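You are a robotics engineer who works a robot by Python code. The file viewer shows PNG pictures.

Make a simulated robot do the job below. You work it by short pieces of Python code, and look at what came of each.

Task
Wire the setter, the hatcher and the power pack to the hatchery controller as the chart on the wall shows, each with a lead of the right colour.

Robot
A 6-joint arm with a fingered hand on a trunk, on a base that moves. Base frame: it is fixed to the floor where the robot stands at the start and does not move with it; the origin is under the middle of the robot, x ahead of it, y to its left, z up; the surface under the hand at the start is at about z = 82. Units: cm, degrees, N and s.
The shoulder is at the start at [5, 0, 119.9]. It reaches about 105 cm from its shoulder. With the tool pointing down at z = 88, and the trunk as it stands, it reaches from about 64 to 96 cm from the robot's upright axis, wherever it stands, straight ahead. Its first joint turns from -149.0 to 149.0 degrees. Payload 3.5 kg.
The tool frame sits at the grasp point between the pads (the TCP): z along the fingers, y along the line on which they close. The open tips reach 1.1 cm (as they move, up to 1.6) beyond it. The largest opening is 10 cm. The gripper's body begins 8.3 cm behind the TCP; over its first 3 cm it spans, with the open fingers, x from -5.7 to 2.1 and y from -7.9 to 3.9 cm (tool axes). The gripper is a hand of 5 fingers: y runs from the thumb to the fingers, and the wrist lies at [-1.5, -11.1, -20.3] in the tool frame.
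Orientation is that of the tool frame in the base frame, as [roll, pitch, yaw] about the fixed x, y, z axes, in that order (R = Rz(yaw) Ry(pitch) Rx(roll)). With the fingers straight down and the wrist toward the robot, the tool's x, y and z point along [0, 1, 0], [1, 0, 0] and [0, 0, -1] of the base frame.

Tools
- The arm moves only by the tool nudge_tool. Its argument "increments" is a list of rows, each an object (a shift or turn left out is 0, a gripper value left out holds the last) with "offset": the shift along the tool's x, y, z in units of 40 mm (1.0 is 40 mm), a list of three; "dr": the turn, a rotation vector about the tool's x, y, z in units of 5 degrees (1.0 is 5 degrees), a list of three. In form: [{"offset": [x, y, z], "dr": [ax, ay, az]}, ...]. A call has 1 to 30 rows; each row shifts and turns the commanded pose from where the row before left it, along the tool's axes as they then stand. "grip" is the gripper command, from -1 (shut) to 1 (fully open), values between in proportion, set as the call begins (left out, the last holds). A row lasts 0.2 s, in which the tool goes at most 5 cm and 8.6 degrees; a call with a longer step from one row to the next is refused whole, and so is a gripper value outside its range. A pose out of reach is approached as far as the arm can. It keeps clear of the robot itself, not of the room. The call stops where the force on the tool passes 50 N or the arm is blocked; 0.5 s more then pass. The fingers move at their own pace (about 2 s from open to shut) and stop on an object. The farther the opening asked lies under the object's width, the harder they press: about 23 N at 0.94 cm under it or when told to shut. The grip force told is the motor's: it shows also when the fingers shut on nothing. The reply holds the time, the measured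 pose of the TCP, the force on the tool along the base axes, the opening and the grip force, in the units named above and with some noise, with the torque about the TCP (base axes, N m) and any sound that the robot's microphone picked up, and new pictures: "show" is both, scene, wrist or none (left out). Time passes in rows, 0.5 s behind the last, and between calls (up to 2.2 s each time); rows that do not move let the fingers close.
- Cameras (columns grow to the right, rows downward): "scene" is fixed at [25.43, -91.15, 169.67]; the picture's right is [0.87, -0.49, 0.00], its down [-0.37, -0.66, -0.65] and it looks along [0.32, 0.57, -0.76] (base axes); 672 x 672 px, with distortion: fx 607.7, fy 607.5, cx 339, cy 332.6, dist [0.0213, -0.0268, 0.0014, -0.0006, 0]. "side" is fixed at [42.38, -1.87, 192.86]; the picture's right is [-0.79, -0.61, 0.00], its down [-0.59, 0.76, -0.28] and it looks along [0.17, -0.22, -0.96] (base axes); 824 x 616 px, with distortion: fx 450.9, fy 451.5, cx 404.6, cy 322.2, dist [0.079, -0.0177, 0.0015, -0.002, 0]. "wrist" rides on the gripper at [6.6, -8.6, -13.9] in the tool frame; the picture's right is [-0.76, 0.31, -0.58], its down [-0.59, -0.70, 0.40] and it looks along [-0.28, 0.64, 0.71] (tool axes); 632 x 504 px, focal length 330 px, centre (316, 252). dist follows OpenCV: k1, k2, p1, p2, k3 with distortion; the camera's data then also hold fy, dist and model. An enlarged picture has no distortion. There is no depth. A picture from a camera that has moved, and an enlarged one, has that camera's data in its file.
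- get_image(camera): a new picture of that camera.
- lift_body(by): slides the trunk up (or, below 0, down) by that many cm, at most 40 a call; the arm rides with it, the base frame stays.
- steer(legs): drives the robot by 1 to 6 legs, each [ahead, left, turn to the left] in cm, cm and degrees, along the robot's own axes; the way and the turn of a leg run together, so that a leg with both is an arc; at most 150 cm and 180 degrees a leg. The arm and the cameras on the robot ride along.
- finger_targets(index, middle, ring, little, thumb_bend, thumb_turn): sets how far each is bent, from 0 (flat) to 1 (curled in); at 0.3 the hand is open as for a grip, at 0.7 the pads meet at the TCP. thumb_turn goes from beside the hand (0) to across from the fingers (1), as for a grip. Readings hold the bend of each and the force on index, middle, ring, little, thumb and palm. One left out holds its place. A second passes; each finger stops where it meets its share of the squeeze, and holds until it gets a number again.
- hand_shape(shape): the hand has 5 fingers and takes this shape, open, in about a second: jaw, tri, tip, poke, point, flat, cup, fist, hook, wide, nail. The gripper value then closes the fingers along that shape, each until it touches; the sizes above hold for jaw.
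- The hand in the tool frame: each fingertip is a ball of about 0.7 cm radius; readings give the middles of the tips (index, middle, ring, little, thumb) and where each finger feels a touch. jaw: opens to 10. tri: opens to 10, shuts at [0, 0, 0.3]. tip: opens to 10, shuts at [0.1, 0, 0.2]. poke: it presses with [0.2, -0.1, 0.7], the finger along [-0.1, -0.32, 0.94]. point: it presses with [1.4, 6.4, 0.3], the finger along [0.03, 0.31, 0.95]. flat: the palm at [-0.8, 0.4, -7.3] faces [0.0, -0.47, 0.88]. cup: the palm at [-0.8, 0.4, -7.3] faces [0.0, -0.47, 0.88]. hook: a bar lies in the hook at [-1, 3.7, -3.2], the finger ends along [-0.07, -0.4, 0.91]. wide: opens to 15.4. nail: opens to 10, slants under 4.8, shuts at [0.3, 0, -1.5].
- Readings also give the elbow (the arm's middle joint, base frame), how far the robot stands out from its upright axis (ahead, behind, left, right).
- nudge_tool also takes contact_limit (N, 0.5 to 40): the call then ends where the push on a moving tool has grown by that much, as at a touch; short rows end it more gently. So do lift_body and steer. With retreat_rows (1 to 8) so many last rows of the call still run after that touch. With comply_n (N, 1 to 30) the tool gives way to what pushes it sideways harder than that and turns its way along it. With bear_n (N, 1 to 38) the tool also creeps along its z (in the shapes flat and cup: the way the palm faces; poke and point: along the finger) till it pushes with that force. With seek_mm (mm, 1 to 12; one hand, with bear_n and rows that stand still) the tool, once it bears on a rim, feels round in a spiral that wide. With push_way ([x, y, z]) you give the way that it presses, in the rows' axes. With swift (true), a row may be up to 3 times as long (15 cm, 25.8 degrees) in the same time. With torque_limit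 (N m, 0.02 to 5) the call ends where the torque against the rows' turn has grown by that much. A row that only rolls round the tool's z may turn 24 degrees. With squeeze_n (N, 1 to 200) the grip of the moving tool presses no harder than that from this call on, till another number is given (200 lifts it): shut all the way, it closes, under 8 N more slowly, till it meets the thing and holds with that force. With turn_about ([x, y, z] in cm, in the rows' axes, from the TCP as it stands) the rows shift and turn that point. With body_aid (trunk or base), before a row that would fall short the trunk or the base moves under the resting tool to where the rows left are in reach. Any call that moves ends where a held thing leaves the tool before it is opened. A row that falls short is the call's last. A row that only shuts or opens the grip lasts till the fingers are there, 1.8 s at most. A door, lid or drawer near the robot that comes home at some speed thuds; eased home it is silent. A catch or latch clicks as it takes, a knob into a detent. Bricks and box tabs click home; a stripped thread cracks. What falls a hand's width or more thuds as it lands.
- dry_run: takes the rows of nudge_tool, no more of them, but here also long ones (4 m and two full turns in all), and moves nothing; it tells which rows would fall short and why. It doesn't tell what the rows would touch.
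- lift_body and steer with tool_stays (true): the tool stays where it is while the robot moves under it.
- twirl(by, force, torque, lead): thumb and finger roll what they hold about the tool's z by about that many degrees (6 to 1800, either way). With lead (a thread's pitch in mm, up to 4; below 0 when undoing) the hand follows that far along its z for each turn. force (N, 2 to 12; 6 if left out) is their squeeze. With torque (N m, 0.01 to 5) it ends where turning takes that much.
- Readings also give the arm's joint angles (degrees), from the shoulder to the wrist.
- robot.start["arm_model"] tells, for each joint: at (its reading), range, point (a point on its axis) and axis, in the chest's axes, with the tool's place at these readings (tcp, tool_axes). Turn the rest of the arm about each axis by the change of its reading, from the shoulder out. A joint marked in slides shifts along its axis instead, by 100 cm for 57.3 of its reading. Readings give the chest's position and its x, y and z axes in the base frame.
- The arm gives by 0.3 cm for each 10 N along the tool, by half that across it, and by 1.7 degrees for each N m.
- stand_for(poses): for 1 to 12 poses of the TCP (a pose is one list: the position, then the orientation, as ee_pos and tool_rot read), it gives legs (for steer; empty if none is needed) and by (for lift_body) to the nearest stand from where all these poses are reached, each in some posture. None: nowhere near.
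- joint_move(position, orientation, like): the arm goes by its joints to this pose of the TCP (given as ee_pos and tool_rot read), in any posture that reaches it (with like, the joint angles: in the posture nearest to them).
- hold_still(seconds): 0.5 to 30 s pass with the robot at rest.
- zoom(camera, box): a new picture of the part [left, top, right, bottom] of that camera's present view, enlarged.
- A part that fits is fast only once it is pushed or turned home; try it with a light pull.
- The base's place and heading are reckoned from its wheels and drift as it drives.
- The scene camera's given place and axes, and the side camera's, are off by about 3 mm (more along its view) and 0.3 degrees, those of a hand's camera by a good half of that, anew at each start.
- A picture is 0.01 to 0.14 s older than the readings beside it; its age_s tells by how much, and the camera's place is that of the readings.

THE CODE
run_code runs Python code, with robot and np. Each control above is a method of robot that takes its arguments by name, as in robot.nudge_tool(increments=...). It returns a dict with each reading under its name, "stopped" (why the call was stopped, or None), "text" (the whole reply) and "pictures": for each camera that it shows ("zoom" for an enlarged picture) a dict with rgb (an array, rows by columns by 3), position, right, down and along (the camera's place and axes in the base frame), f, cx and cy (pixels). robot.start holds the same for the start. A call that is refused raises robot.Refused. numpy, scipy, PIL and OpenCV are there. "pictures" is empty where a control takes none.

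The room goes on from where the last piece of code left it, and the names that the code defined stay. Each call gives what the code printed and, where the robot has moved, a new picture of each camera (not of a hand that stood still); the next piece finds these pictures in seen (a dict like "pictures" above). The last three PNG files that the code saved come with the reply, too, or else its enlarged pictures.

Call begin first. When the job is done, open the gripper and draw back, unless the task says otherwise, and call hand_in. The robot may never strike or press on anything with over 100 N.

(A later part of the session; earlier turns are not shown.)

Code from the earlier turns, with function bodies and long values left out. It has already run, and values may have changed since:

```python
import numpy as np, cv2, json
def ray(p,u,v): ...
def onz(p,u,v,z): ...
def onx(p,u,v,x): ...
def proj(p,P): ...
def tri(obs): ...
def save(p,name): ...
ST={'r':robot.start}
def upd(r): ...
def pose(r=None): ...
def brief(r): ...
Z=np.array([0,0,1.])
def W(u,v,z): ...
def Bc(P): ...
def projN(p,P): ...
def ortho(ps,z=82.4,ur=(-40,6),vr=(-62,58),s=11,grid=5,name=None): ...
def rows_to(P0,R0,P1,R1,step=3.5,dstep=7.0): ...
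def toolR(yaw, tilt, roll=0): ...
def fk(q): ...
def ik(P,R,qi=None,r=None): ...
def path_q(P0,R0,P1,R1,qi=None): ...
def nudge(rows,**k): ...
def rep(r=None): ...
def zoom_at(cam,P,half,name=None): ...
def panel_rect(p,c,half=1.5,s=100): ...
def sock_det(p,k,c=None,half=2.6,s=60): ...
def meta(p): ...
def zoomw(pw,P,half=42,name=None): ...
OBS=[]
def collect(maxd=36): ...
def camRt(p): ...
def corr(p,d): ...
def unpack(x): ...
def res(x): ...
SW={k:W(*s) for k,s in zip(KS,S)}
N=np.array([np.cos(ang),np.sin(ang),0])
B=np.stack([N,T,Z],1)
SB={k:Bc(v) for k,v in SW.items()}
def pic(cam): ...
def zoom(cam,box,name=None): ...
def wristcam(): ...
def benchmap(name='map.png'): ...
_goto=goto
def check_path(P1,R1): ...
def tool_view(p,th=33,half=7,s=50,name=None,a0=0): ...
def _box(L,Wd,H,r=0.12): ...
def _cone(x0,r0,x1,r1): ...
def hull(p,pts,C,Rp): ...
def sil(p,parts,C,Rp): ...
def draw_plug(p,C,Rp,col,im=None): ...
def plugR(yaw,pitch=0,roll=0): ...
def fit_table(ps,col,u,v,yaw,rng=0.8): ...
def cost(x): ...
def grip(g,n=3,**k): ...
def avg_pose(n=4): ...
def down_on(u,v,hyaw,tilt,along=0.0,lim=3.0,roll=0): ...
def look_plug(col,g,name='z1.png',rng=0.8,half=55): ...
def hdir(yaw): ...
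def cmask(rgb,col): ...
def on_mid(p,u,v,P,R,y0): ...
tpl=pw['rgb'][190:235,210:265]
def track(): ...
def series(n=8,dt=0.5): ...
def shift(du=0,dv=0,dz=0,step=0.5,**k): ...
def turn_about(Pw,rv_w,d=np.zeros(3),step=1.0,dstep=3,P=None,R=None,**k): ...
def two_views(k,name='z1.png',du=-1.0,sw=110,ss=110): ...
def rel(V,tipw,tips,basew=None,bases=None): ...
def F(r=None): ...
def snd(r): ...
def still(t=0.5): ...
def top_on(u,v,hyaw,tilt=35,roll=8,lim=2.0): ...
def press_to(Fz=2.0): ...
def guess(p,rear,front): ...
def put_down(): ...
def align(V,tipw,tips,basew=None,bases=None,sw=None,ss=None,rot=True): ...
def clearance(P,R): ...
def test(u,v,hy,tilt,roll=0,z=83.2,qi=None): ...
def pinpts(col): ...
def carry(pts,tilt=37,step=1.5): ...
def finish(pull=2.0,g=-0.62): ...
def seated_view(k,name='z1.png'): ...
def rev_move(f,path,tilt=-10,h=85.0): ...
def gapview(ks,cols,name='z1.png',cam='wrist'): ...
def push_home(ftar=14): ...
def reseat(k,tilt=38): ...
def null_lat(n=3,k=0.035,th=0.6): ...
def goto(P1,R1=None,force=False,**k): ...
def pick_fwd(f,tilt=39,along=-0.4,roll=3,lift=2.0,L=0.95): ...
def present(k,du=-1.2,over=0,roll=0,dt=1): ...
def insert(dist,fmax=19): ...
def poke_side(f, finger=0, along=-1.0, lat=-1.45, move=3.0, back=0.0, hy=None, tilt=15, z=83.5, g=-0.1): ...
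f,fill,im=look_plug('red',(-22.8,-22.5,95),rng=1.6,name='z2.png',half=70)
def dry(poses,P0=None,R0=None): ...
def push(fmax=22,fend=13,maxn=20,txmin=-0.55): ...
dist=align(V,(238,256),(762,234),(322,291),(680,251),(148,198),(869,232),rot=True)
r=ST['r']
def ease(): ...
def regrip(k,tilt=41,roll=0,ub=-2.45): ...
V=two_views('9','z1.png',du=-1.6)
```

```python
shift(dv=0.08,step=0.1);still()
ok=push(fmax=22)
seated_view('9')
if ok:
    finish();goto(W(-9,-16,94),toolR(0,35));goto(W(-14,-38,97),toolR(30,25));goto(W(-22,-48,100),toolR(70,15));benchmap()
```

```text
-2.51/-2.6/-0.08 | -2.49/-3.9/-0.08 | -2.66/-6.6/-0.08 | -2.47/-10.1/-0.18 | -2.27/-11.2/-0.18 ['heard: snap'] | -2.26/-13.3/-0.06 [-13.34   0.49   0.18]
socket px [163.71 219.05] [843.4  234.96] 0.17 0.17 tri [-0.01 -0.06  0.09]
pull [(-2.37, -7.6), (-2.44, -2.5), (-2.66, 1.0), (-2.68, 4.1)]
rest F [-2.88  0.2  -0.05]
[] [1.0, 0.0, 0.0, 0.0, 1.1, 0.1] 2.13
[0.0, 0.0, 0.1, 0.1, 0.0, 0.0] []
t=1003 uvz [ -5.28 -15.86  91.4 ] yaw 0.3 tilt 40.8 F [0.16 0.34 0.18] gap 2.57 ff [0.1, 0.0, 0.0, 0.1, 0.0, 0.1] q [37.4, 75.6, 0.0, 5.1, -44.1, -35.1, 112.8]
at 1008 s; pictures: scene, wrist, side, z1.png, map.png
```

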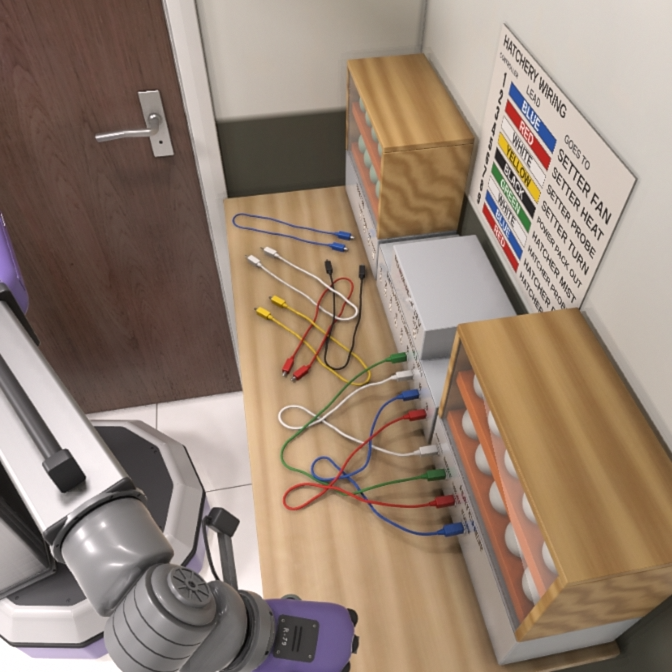

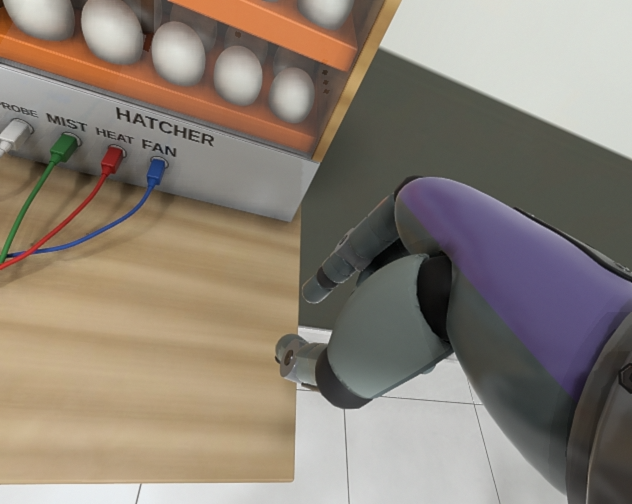

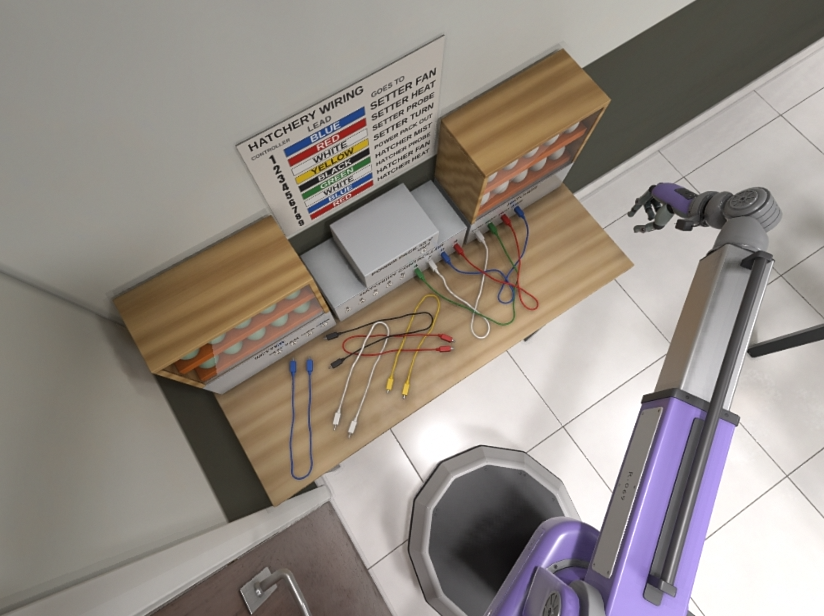

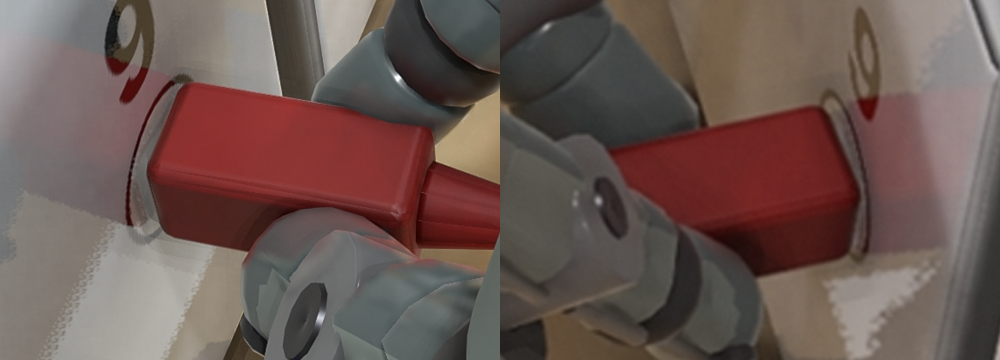

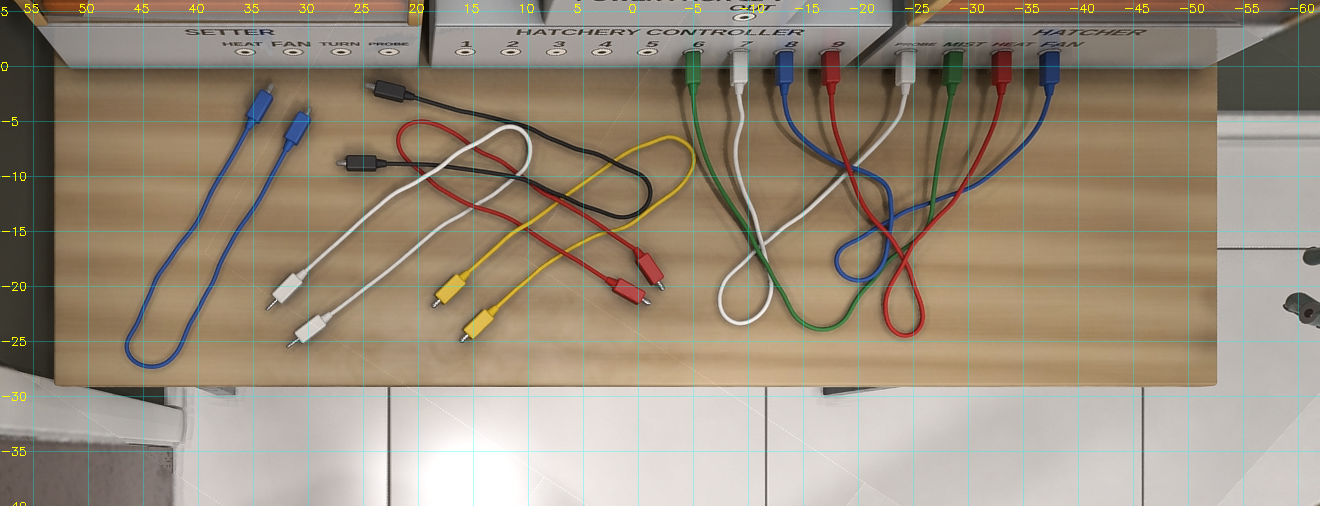

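```python
goto(W(-14,-30,97),toolR(30,30));goto(W(-9,-12,95),toolR(0,33))
r=upd(robot.steer(legs=[[-7,0,0]]));print(r['robot x, y, heading'],r['stopped']);rep()
OBS0=OBS;OBS=[]
def collect(keys,maxd=34):
    P,R=avg_pose(1);pw=wristcam();out=[]
    for k in keys:
        X=SW[k]
        if (X-pw['position'])@pw['along']<5 or np.linalg.norm(X-pw['position'])>maxd: continue
        u,v=proj(pw,X)
        if not(25<u<290 and 25<v<480): continue
        p=zoomw(pw,X);q,sc=sock_det(p,k)
        if sc>0.72:
            OBS.append(dict(k=k,p=meta(p),uv=proj(p,W(*q)),pid=ST['r']['time_s']));out.append((k,np.round(q-SB[k],2)[1:].tolist()))
    print(out)
KL=['out','5','4','3','2','1','s_probe','s_turn','s_fan','s_heat']
for (u,v,z,yaw,tilt) in [(-10,0,92,0,33),(-17,6,90,20,20),(-9,12,90,0,33),(-16,20,90,30,20),(-9,28,89,0,33),(-16,30,89,15,25)]:
    goto(W(u,v,z),toolR(yaw,tilt),fix=1);collect(KL)
save(tpl,'z1.png')
```

```text
[-6.95, -0.16, -0.1] None
t=1014 uvz [-15.7  -14.55  94.68] yaw -0.1 tilt 32.7 F [-0.    0.32 -0.2 ] gap 2.56 ff [0.1, 0.0, 0.0, 0.0, 0.1, 0.1] q [34.0, 80.4, 0.0, 3.0, -39.9, -47.1, 104.9] 
[('out', [-0.23, 0.05]), ('5', [-0.21, 0.03]), ('4', [-0.19, 0.03]), ('3', [-0.17, 0.04])]
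[('out', [-0.02, -0.1]), ('5', [-0.04, -0.11]), ('4', [-0.04, -0.11]), ('3', [-0.04, -0.11])]
[('out', [-0.21, 0.08]), ('5', [-0.2, 0.04]), ('4', [-0.17, 0.05]), ('3', [-0.15, 0.06]), ('2', [-0.14, 0.07]), ('1', [-0.13, 0.08])]
[('3', [0.11, -0.05]), ('2', [0.09, -0.05]), ('1', [0.08, -0.04]), ('s_probe', [0.05, -0.04]), ('s_turn', [0.03, -0.04])]
[('2', [-0.0, -0.01]), ('1', [0.01, 0.01]), ('s_probe', [0.01, 0.03]), ('s_turn', [0.02, 0.04]), ('s_fan', [0.01, 0.06]), ('s_heat', [0.0, 0.07])]
[('1', [0.05, -0.05]), ('s_probe', [0.05, -0.04]), ('s_turn', [0.05, -0.03]), ('s_fan', [0.06, -0.02]), ('s_heat', [0.06, -0.01])]
at 1029 s; pictures: scene, wrist, side, z1.png
```

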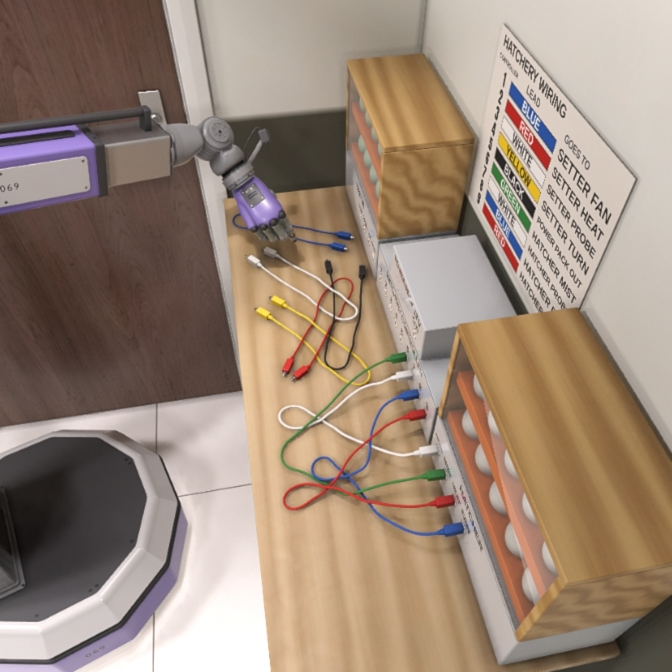

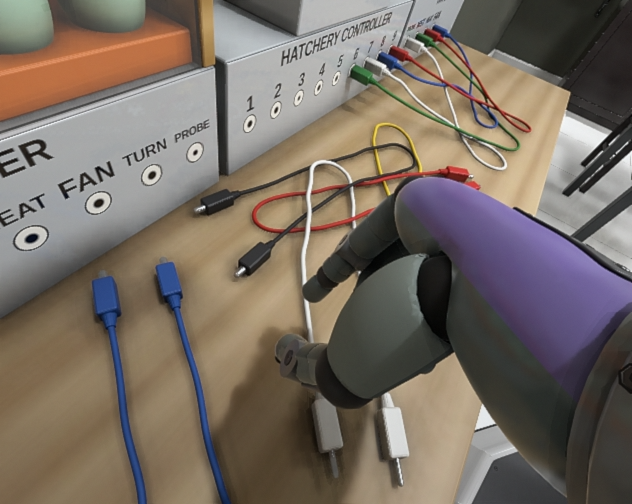

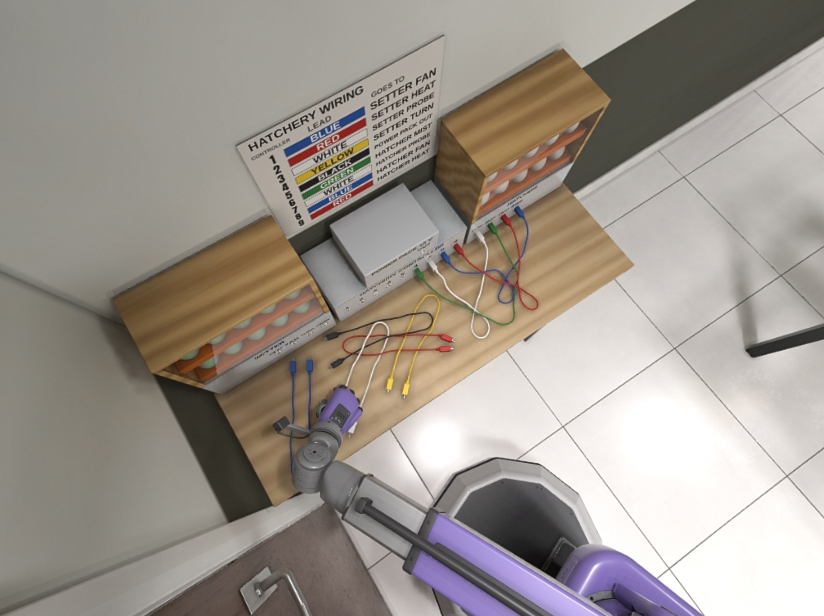

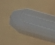

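```python
goto(W(-12,22,89),toolR(60,33));goto(W(-9.5,20.5,88),toolR(90,35),fix=1);rep()
f,fill,im=look_plug('black',(-8.8,25.2,90),name='z2.png',half=60)
fa,fill2,im=look_plug('black',(-2.2,22.6,80),name='z3.png',half=60)
```

```text
t=1032 uvz [-9.46 20.69 87.84] yaw 90.2 tilt 34.9 F [0.03 0.22 0.2 ] gap 2.56 ff [0.0, 0.0, 0.0, 0.0, 0.0, 0.0] q [21.5, 74.4, 0.0, 7.0, 45.9, -43.0, -16.9] 
plug black [-8.69 25.37 86.07] fill 0.79
plug black [-2.25 22.75 53.13] fill 0.72
at 1033 s; pictures: scene, wrist, side, z2.png, z3.png
```

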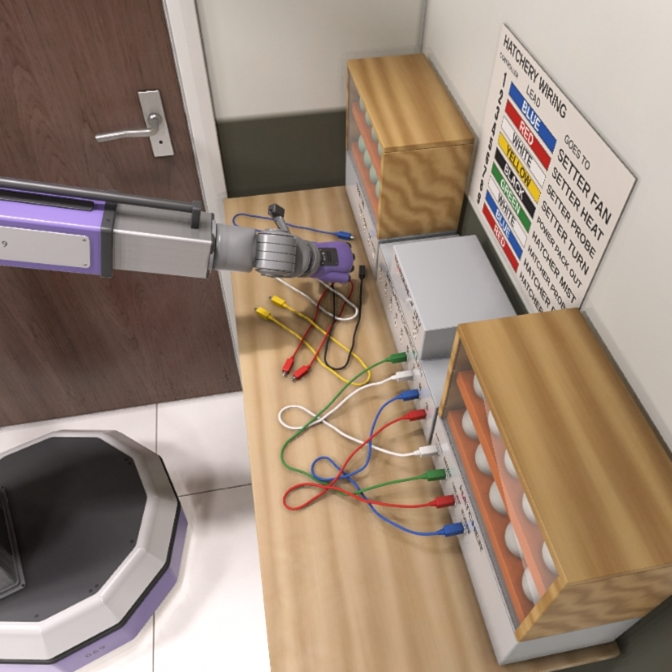

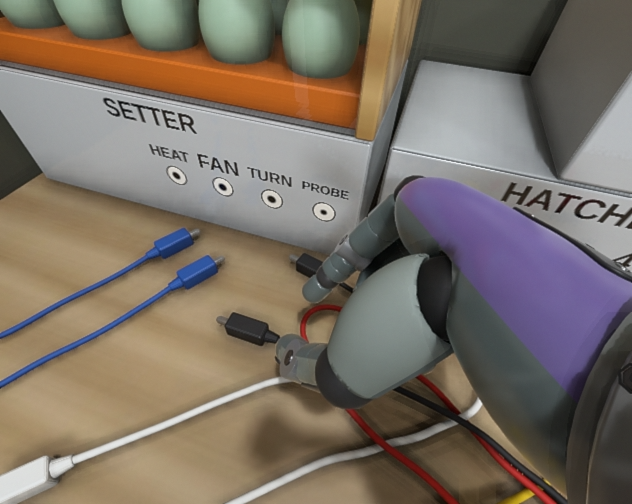

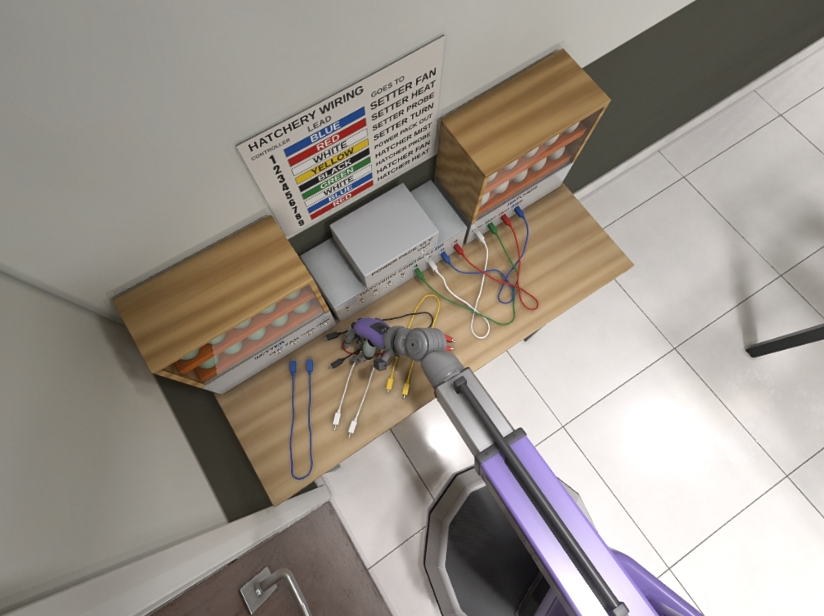

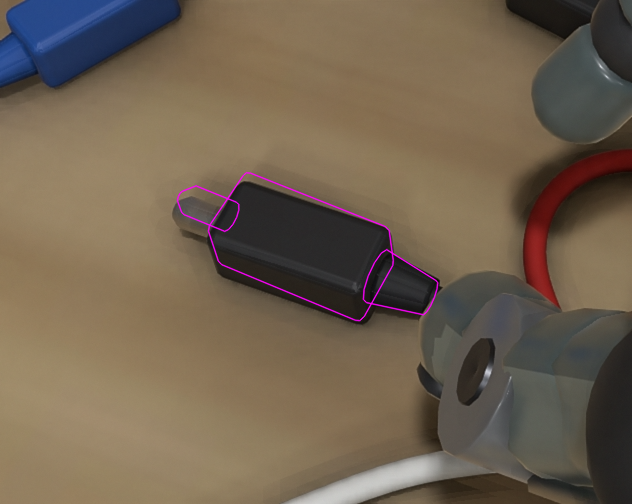

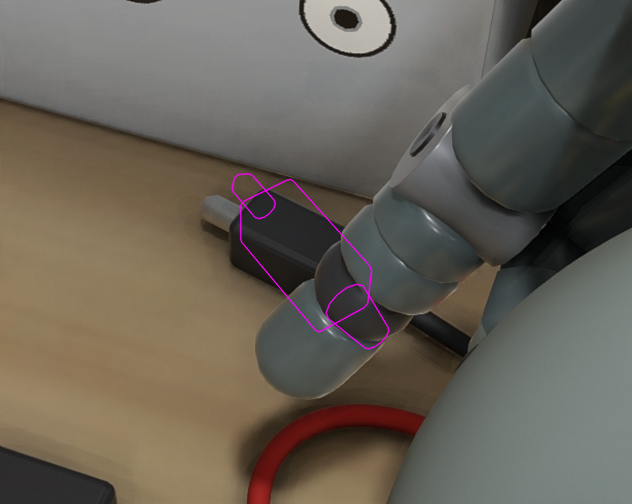

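```python
_cm2=cmask
def cmask(rgb,col):
    if col!='black': return _cm2(rgb,col)
    im=cv2.GaussianBlur(rgb,(0,0),1.0).astype(np.float32);mx=im.max(2);mn=im.min(2);sat=(mx-mn)/(mx+1)
    return (mx<48)|((sat<0.22)&(mx<75))
f,fill,im=look_plug('black',(-8.8,25.3,90),name='z2.png',half=60);assert fill>0.93
grip(-0.57)
pick_fwd(f,along=-0.4,roll=3,lift=3)
carry([(-12,22,89.5,50),(-10,13,90,0),(-8,0,89.5,0)],tilt=40)
V=present('5')
```

```text
plug black [-8.8  25.33 88.98] fill 0.98
clear ('midPIP', 4.9)
STOP stopped in row 11: the force on the tool changed by as much as was asked; the commanded pose now lies on the row's line, as far along as the tool got
t=1041 uvz [-8.69 24.62 83.07] yaw 88.9 tilt 38.9 F [0.34 0.86 0.8 ] gap 2.06 ff [1.3, 0.0, 0.0, 0.0, 0.0, 0.0] q [18.4, 70.2, 0.0, 8.5, 49.7, -39.9, -15.1] stopped in row 11: the force on the tool changed by as much as was asked; the commanded pose now lies on the row's line, as far along as the tool got
err [ 0.11 -0.08] touch [[-0.46, 2.2, 1.02], None, None, None, None]
z 83.07 [-0.    0.17  1.21]
t=1044 uvz [-8.69 24.62 83.03] yaw 88.8 tilt 38.8 F [-0.14 -0.05  0.27] gap 2.04 ff [6.5, 0.1, 0.0, 0.0, 6.4, 0.0] q [18.4, 70.2, 0.0, 8.5, 49.6, -39.9, -15.0] 
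[0.21, 1.48, 0.34] [0.11, -0.9, 0.19] [[0.24, 0.86, 0.37], None, None, None, [0.01, -0.39, 0.21]]
t=1048 uvz [-12.08  22.02  89.61] yaw 50.3 tilt 40.0 F [ 0.57 -0.12 -1.1 ] gap 1.96 ff [6.3, 0.1, 0.0, 0.0, 6.0, 0.0] q [9.8, 72.6, 0.0, 2.1, -17.6, -21.7, 76.0] 
t=1052 uvz [-9.96 13.05 90.02] yaw -0.1 tilt 40.2 F [ 0.16  0.16 -0.7 ] gap 1.9 ff [5.9, 0.0, 0.0, 0.0, 5.9, 0.0] q [4.8, 74.7, 0.0, 5.7, -54.8, -59.6, 140.8] 
t=1058 uvz [-8.09 -0.2  89.4 ] yaw 0.2 tilt 40.1 F [0.06 0.13 0.1 ] gap 1.91 ff [6.5, 0.0, 0.0, 0.0, 6.6, 0.0] q [18.4, 74.3, 0.0, 5.9, -53.2, -48.7, 131.7] 
t=1064 uvz [-4.14  0.28 86.9 ] yaw -0.1 tilt 40.1 F [-0.13  0.18 -0.25] gap 1.98 ff [6.6, 0.0, 0.0, 0.1, 6.5, 0.0] q [17.9, 73.0, 0.0, 8.5, -54.2, -48.4, 133.4] 
socket px [133.44 215.38] [871.68 232.01] 0.87 0.82 tri [ 0.02 -0.03  0.05]
at 1064 s; pictures: scene, wrist, side, z2.png, z1.png
```

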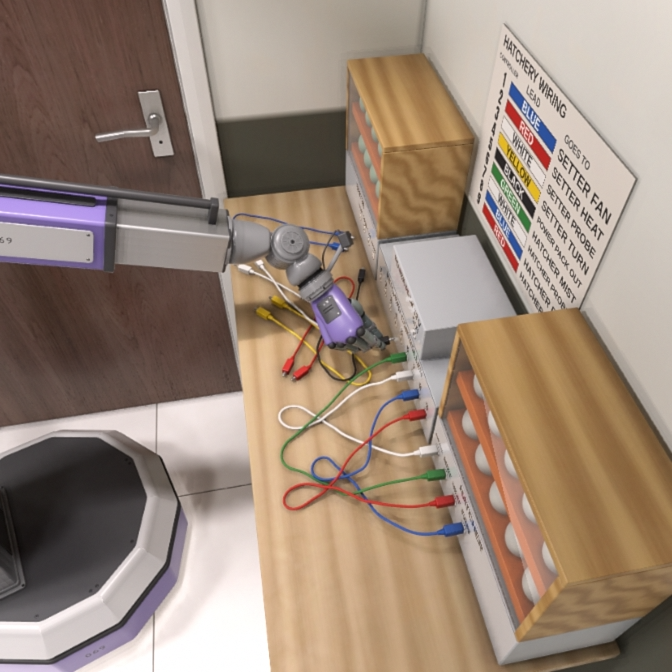

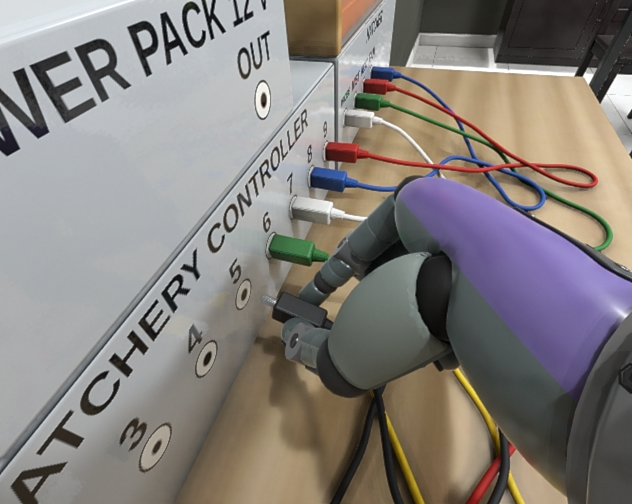

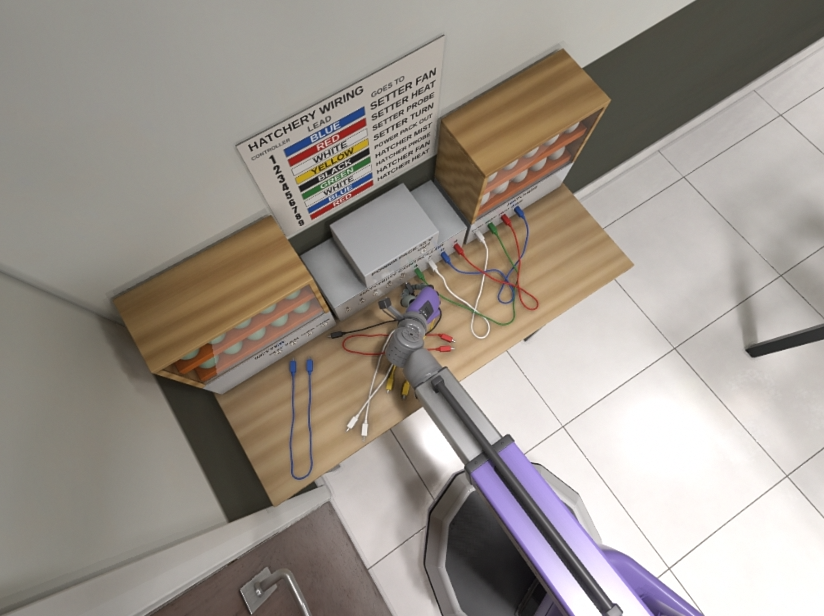

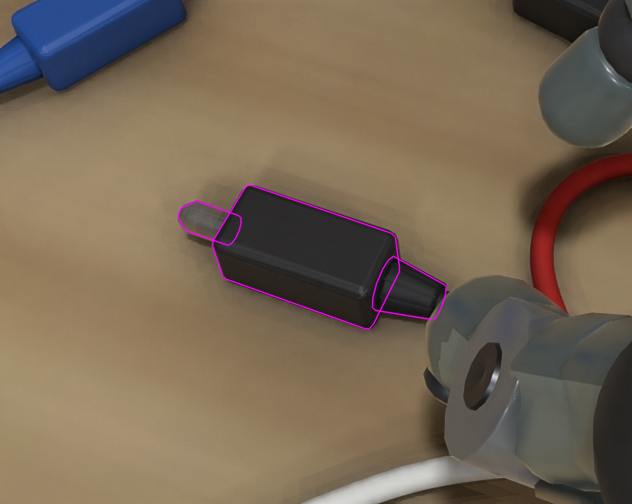

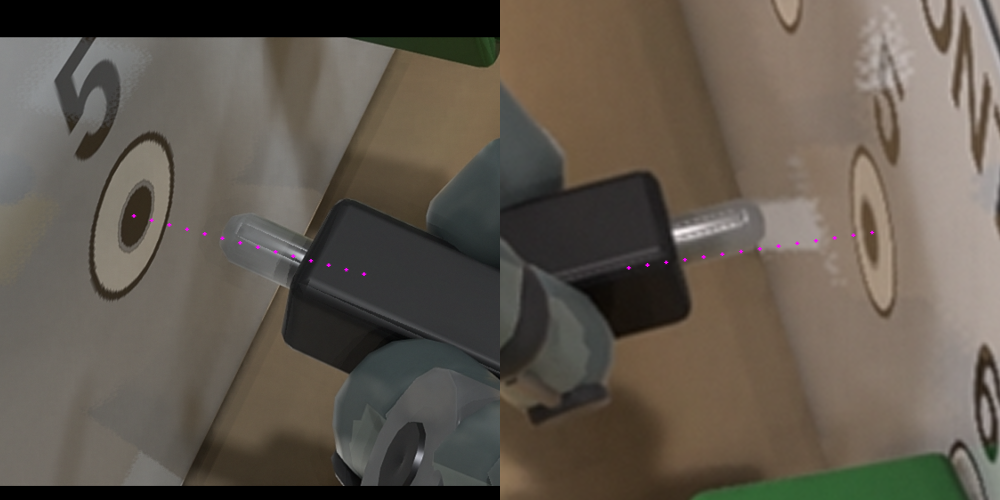

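```python
dist=align(V,(222,234),(765,220),(300,265),(677,239),(137,216),(869,233),rot=True)
still(1.0);rep();V=two_views('5',du=-1.3)
```

```text
tip-socket [-1.1   0.13  0.29] e [0.02, 0.02] len 0.91 yaw -2.8 pitch 9.2 e [0.05, 0.05]
t=1069 uvz [-4.06  0.08 87.13] yaw -0.0 tilt 32.6 F [-0.43  0.08 -0.11] gap 1.94 ff [6.4, 0.0, 0.0, 0.0, 6.7, 0.1] q [18.1, 75.1, 0.0, 9.3, -48.5, -54.3, 124.0] 
socket px [138.26 205.73] [871.77 231.77] 0.85 0.83 tri [-0.01 -0.05  0.07]
at 1069 s; pictures: scene, wrist, side, z1.png
```

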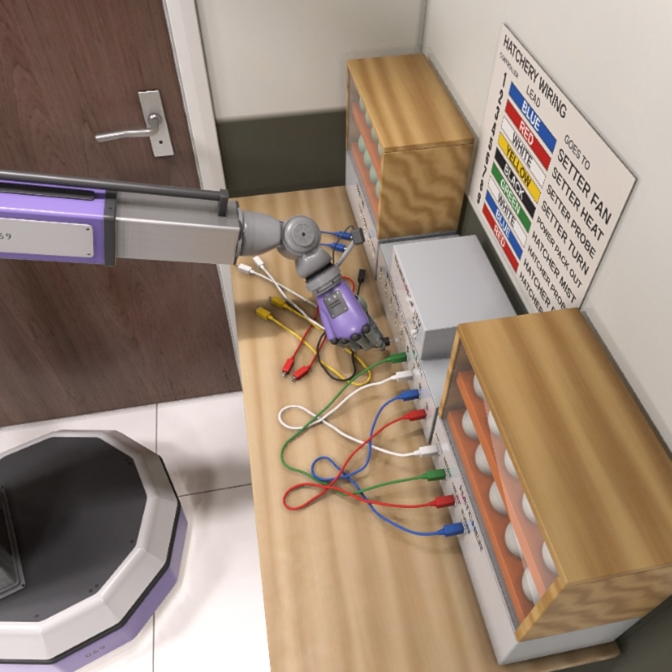

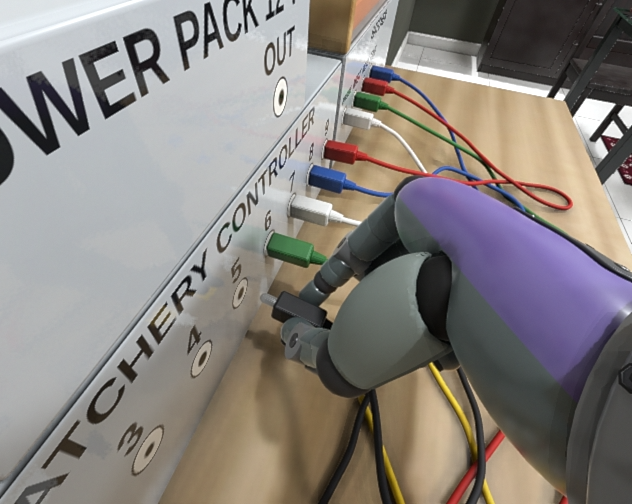

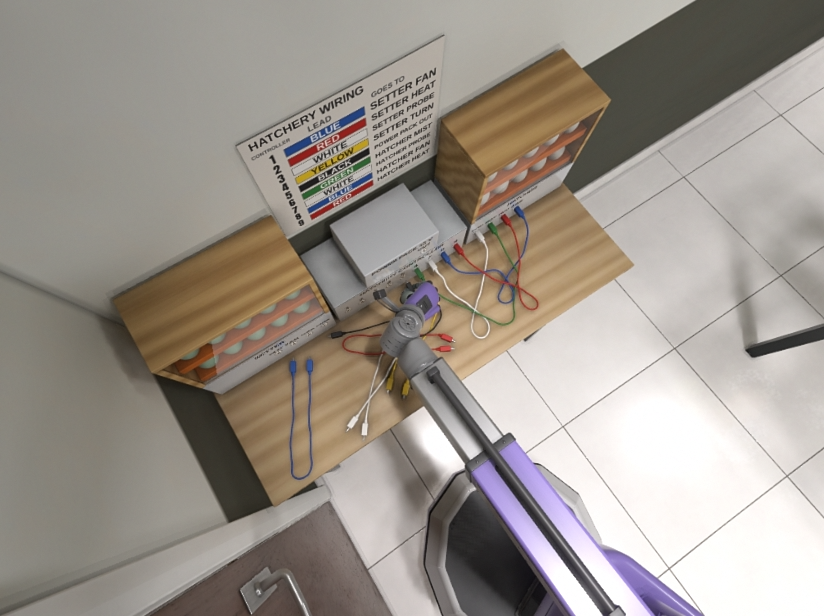

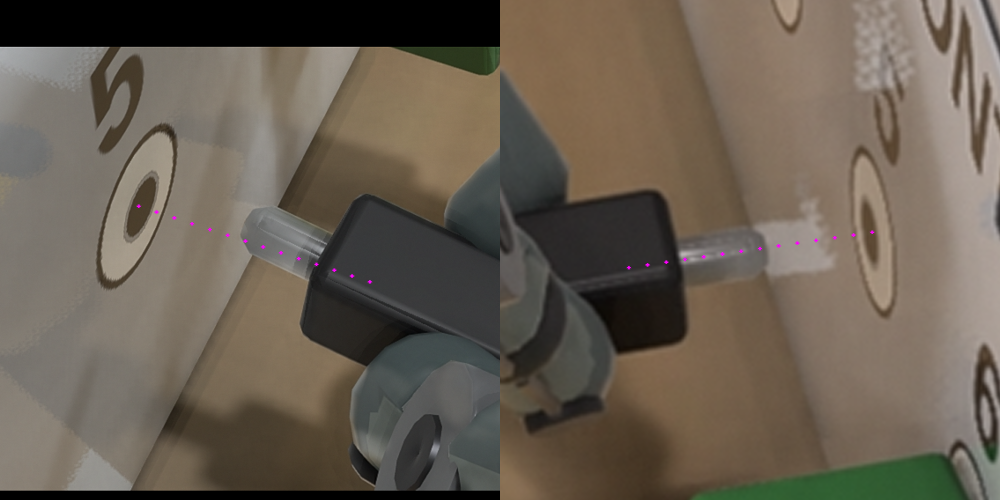

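```python
def finish(pull=1.8,g=-0.62):
    log=[]
    for i in range(14):
        f0=F()[0]
        if f0>pull*0.7: break
        shift(du=-float(np.clip((pull-f0)/30,0.04,0.35)),step=0.15);still();log.append((round(float(Bc(pose()[0])[0]),2),round(float(F()[0]),1)))
    print('pull',log)
    shift(du=max(0,F()[0])/18,step=0.15);still();print('rest F',F())
    r=grip(g,n=4);print(snd(r),r['finger forces'],r['finger_gap'])
    r=shift(du=-0.3,dz=1.6,step=0.4);print(r['finger forces'],snd(r));shift(du=-2.5,dz=3.0,step=1.0);grip(-0.2,n=2);grip(-0.58);rep()
def do_insert(k,dist):
    u0=Bc(avg_pose(2)[0])[0]
    r=shift(du=dist+0.42,step=0.1,contact_limit=5.5);still();went=Bc(avg_pose(2)[0])[0]-u0
    print('entry: in by %.2f'%(went-dist),F(),r['stopped'] and 'stopped')
    if went-dist<0.1: two_views(k);return False
    null_lat(2);ok=push(fmax=16,txmin=-0.45)
    if not ok: print('no snap');seated_view(k);return False
    seated_view(k);finish();return True
dist=align(V,(242,225),(768,248),(320,257),(680,257),(142,207),(869,233),rot=True)
ok=do_insert('5',dist)
if ok:
    goto(W(-9,0,95),toolR(0,33));goto(W(-14,-25,98),toolR(30,25));benchmap()
```

```text
tip-socket [-1.11 -0.1   0.12] e [0.0, 0.0] len 0.91 yaw -4.1 pitch 1.1 e [0.01, 0.01]
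entry: in by 0.30 [-0.32 -0.88  0.04] stopped
-2.66/-3.0/-0.10 | -2.51/-5.4/-0.19 | -2.45/-8.8/-0.32 | -2.42/-9.7/-0.32 | -2.36/-12.0/-0.09 | -2.25/-14.6/-0.09 | -1.82/-11.5/-0.04 ['heard: snap'] | -1.88/-13.3/-0.04 [-13.25   0.26   1.63]
socket px [167.03 211.34] [844.91 235.51] 0.21 0.24 tri [-0.02 -0.04  0.06]
pull [(-2.01, -6.1), (-1.94, -2.7), (-2.1, 0.6), (-2.11, 1.7)]
rest F [ 0.06 -0.38  2.66]
[] [0.1, 0.1, 0.0, 0.0, 0.1, 0.0] 2.23
[0.0, 0.0, 0.1, 0.1, 0.1, 0.0] []
t=1106 uvz [-4.9   0.07 91.78] yaw 3.1 tilt 32.6 F [-0.18  0.19  0.01] gap 2.04 ff [0.0, 0.1, 0.0, 0.1, 0.0, 0.0] q [18.7, 78.9, 0.0, 8.0, -45.5, -54.3, 117.4]
at 1109 s; pictures: scene, wrist, side, z1.png, map.png
```

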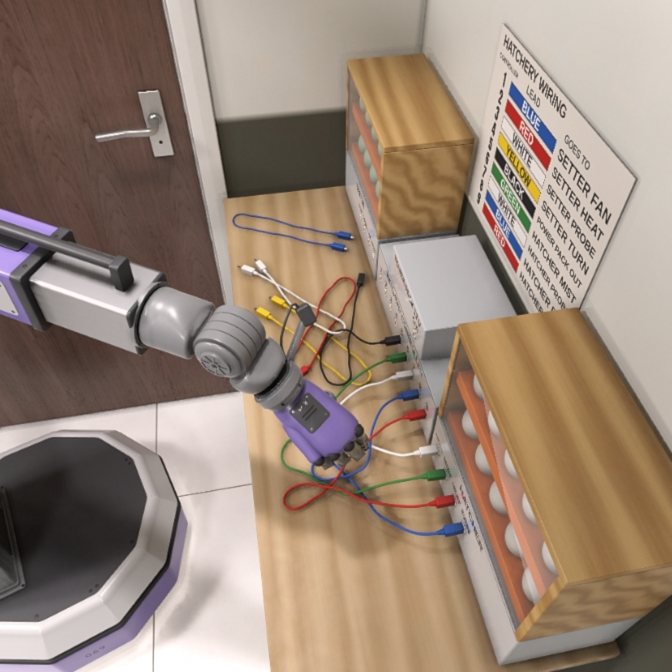

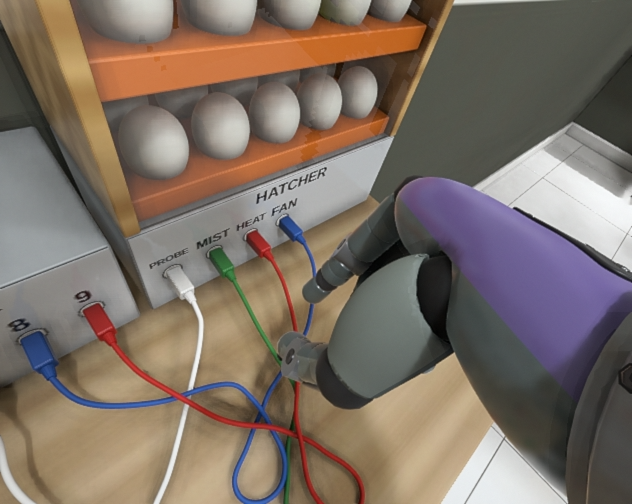

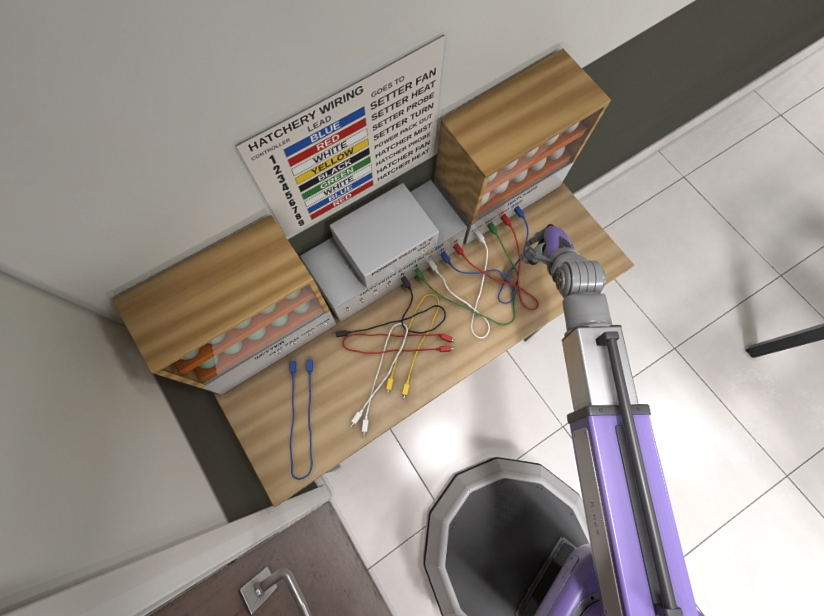

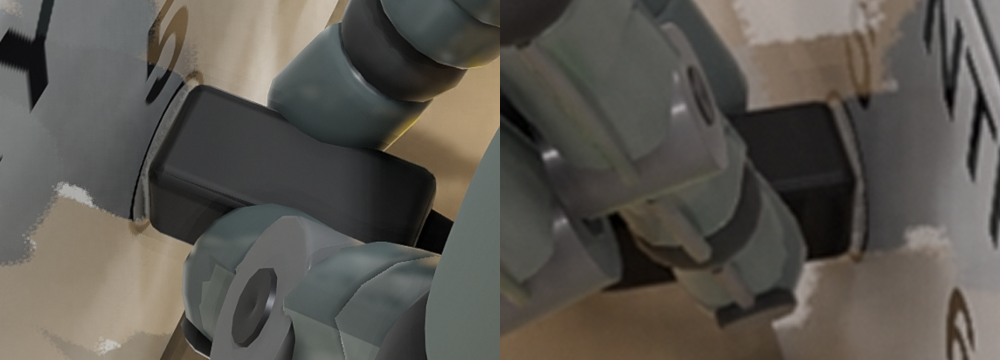

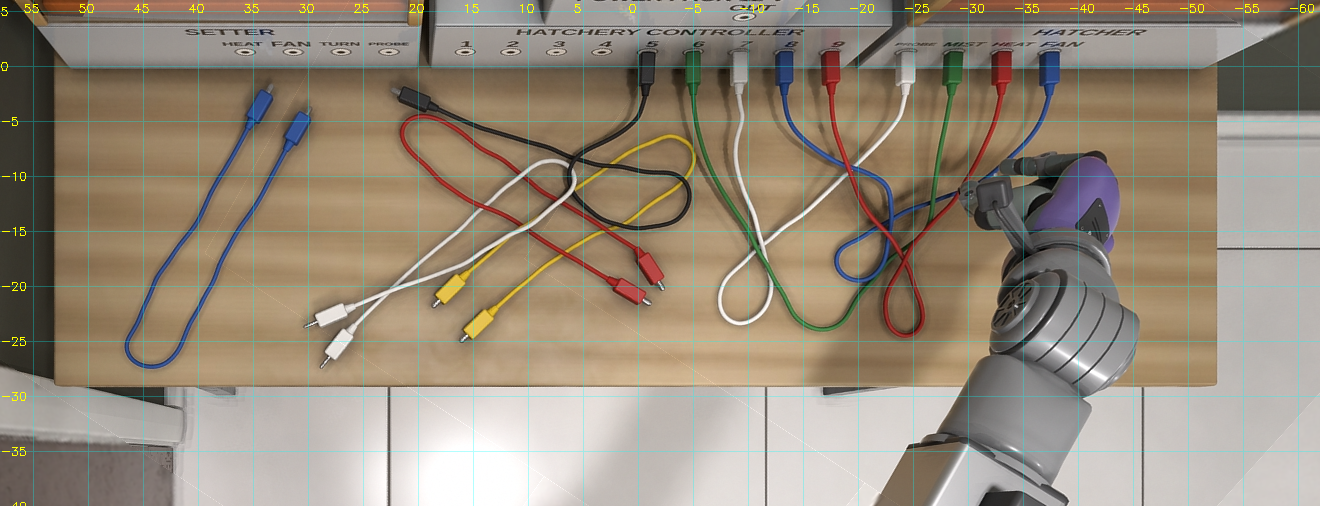

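```python
goto(W(-11,0,95),toolR(20,30));goto(W(-10,16,90),toolR(75,20),fix=1);rep()
def wmap(c,half=7,name='z2.png',z=82.3):
    p=zoomw(wristcam(),W(c[0],c[1],82.3),120)
    return ortho([pic('wrist'),p],z=z,ur=(c[0]-half,c[0]+half),vr=(c[1]-half,c[1]+half),s=40,grid=2,name=name)
wmap((-6,21));
r=grip(-0.9,n=4);print(r['fingertips'][0],r['fingertips'][4])
```

```text
t=1115 uvz [-9.89 16.06 90.01] yaw 75.3 tilt 20.0 F [ 0.47 -0.16 -1.1 ] gap 2.09 ff [0.0, 0.1, 0.0, 0.0, 0.1, 0.0] q [18.5, 78.6, 0.0, 5.1, 10.4, -38.5, 15.7] 
[0.19, 0.85, 0.19] [0.04, -0.86, 0.34]
at 1117 s; pictures: scene, wrist, side, z2.png
```

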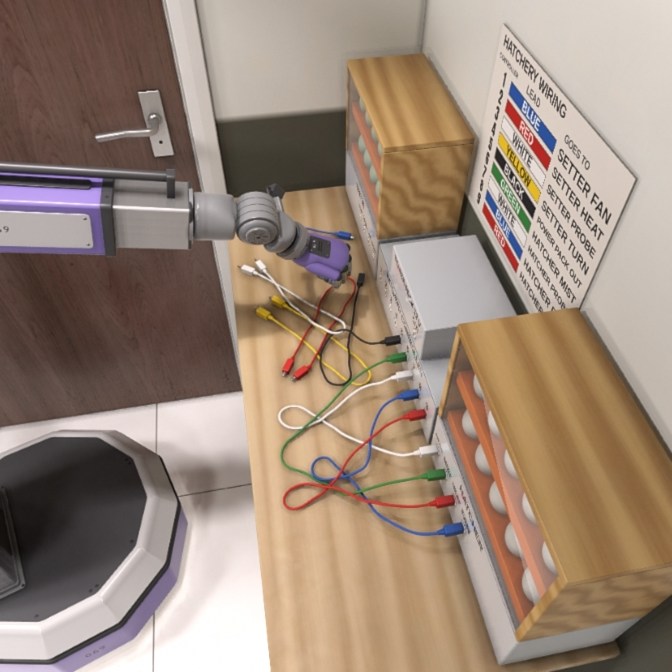

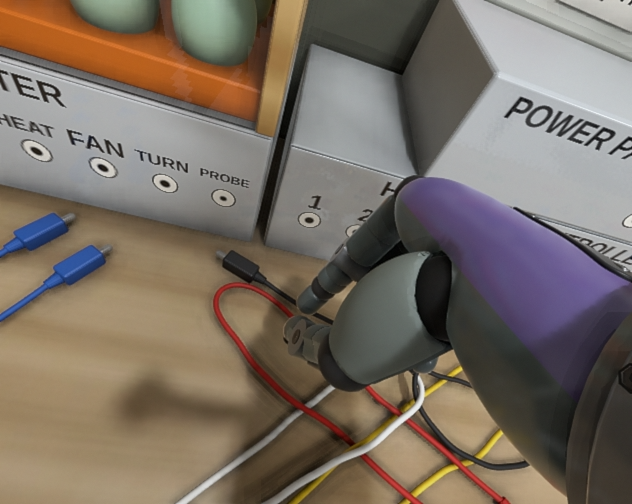

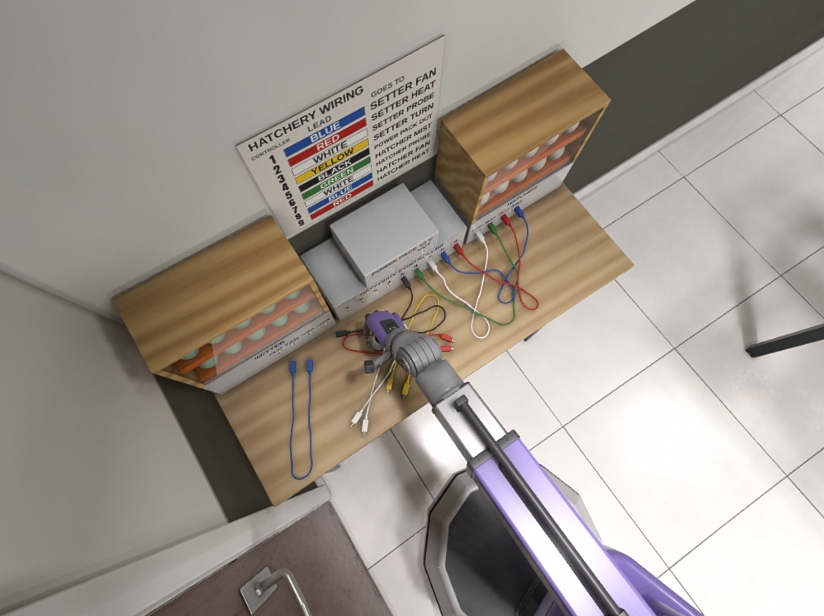

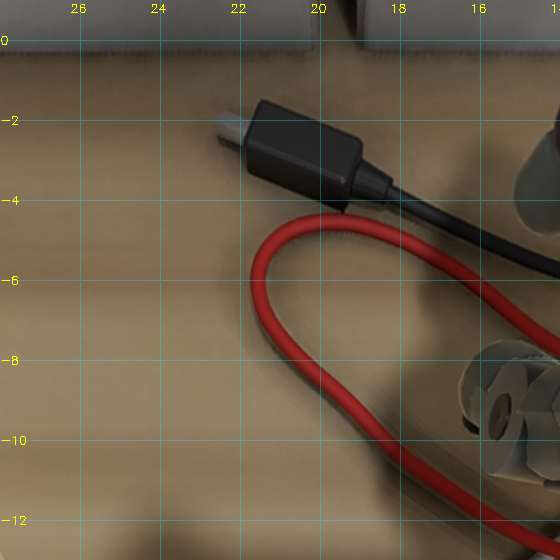

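```python
def sweep(c,hy,move,tilt=15,zup=0.03):
    R=toolR(hy,tilt,0);P=W(c[0],c[1],0)-(R@np.array([0.1,0,0.3]))*[1,1,0]
    cl=clearance(P+Z*83.2,R);print(cl);assert cl[1]>0.2
    goto(P+Z*87,R,fix=1);goto(P+Z*84.2,R,step=0.7,fix=1);_goto(P+Z*82.8,R,step=0.12,contact_limit=2.5);still();rep()
    if F()[2]>1: shift(dz=zup,step=0.1)
    shift(du=move[0],dv=move[1],step=0.3,contact_limit=5);rep()
    m=np.array(move)/np.linalg.norm(move);shift(du=-0.4*m[0],dv=-0.4*m[1],dz=0.5,step=0.4);shift(dz=4.5,step=1)
sweep((-6.8,18.8),50,(-4.4,2.6))
grip(-0.58);goto(W(-9,16,89),toolR(60,25),fix=1)
wmap((-6,21));f,fill,im=look_plug('black',(-3,20.3,70),name='z3.png',half=60)
for t_,ro in [(39,0),(42,0),(39,-3)]: print(t_,ro,clearance(W(f[0],f[1],83.2)-hdir(f[2])*0.6,toolR(f[2],t_,ro)))
```

```text
('idxMCP', 4.8)
STOP stopped in row 11: the force on the tool changed by as much as was asked; the commanded pose now lies on the row's line, as far along as the tool got
t=1124 uvz [-7.   18.78 83.23] yaw 50.2 tilt 14.8 F [0.07 0.28 0.23] gap 0.53 ff [0.0, 0.0, 0.0, 0.1, 0.2, 0.0] q [8.9, 73.7, 0.0, 8.1, -28.9, -42.2, 70.8] 
t=1128 uvz [-11.42  21.52  83.26] yaw 50.0 tilt 14.9 F [0.12 0.89 2.9 ] gap 0.49 ff [0.0, 0.1, 0.1, 0.1, 2.6, 0.1] q [5.4, 72.7, 0.0, 6.0, -31.6, -43.0, 75.9] 
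plug black [-2.98 20.4  67.32] fill 1.00
39 0 ('midPIP', 0.5)
42 0 ('midPIP', 0.5)
39 -3 ('midPIP', 0.5)
at 1133 s; pictures: scene, wrist, side, z2.png, z3.png
```

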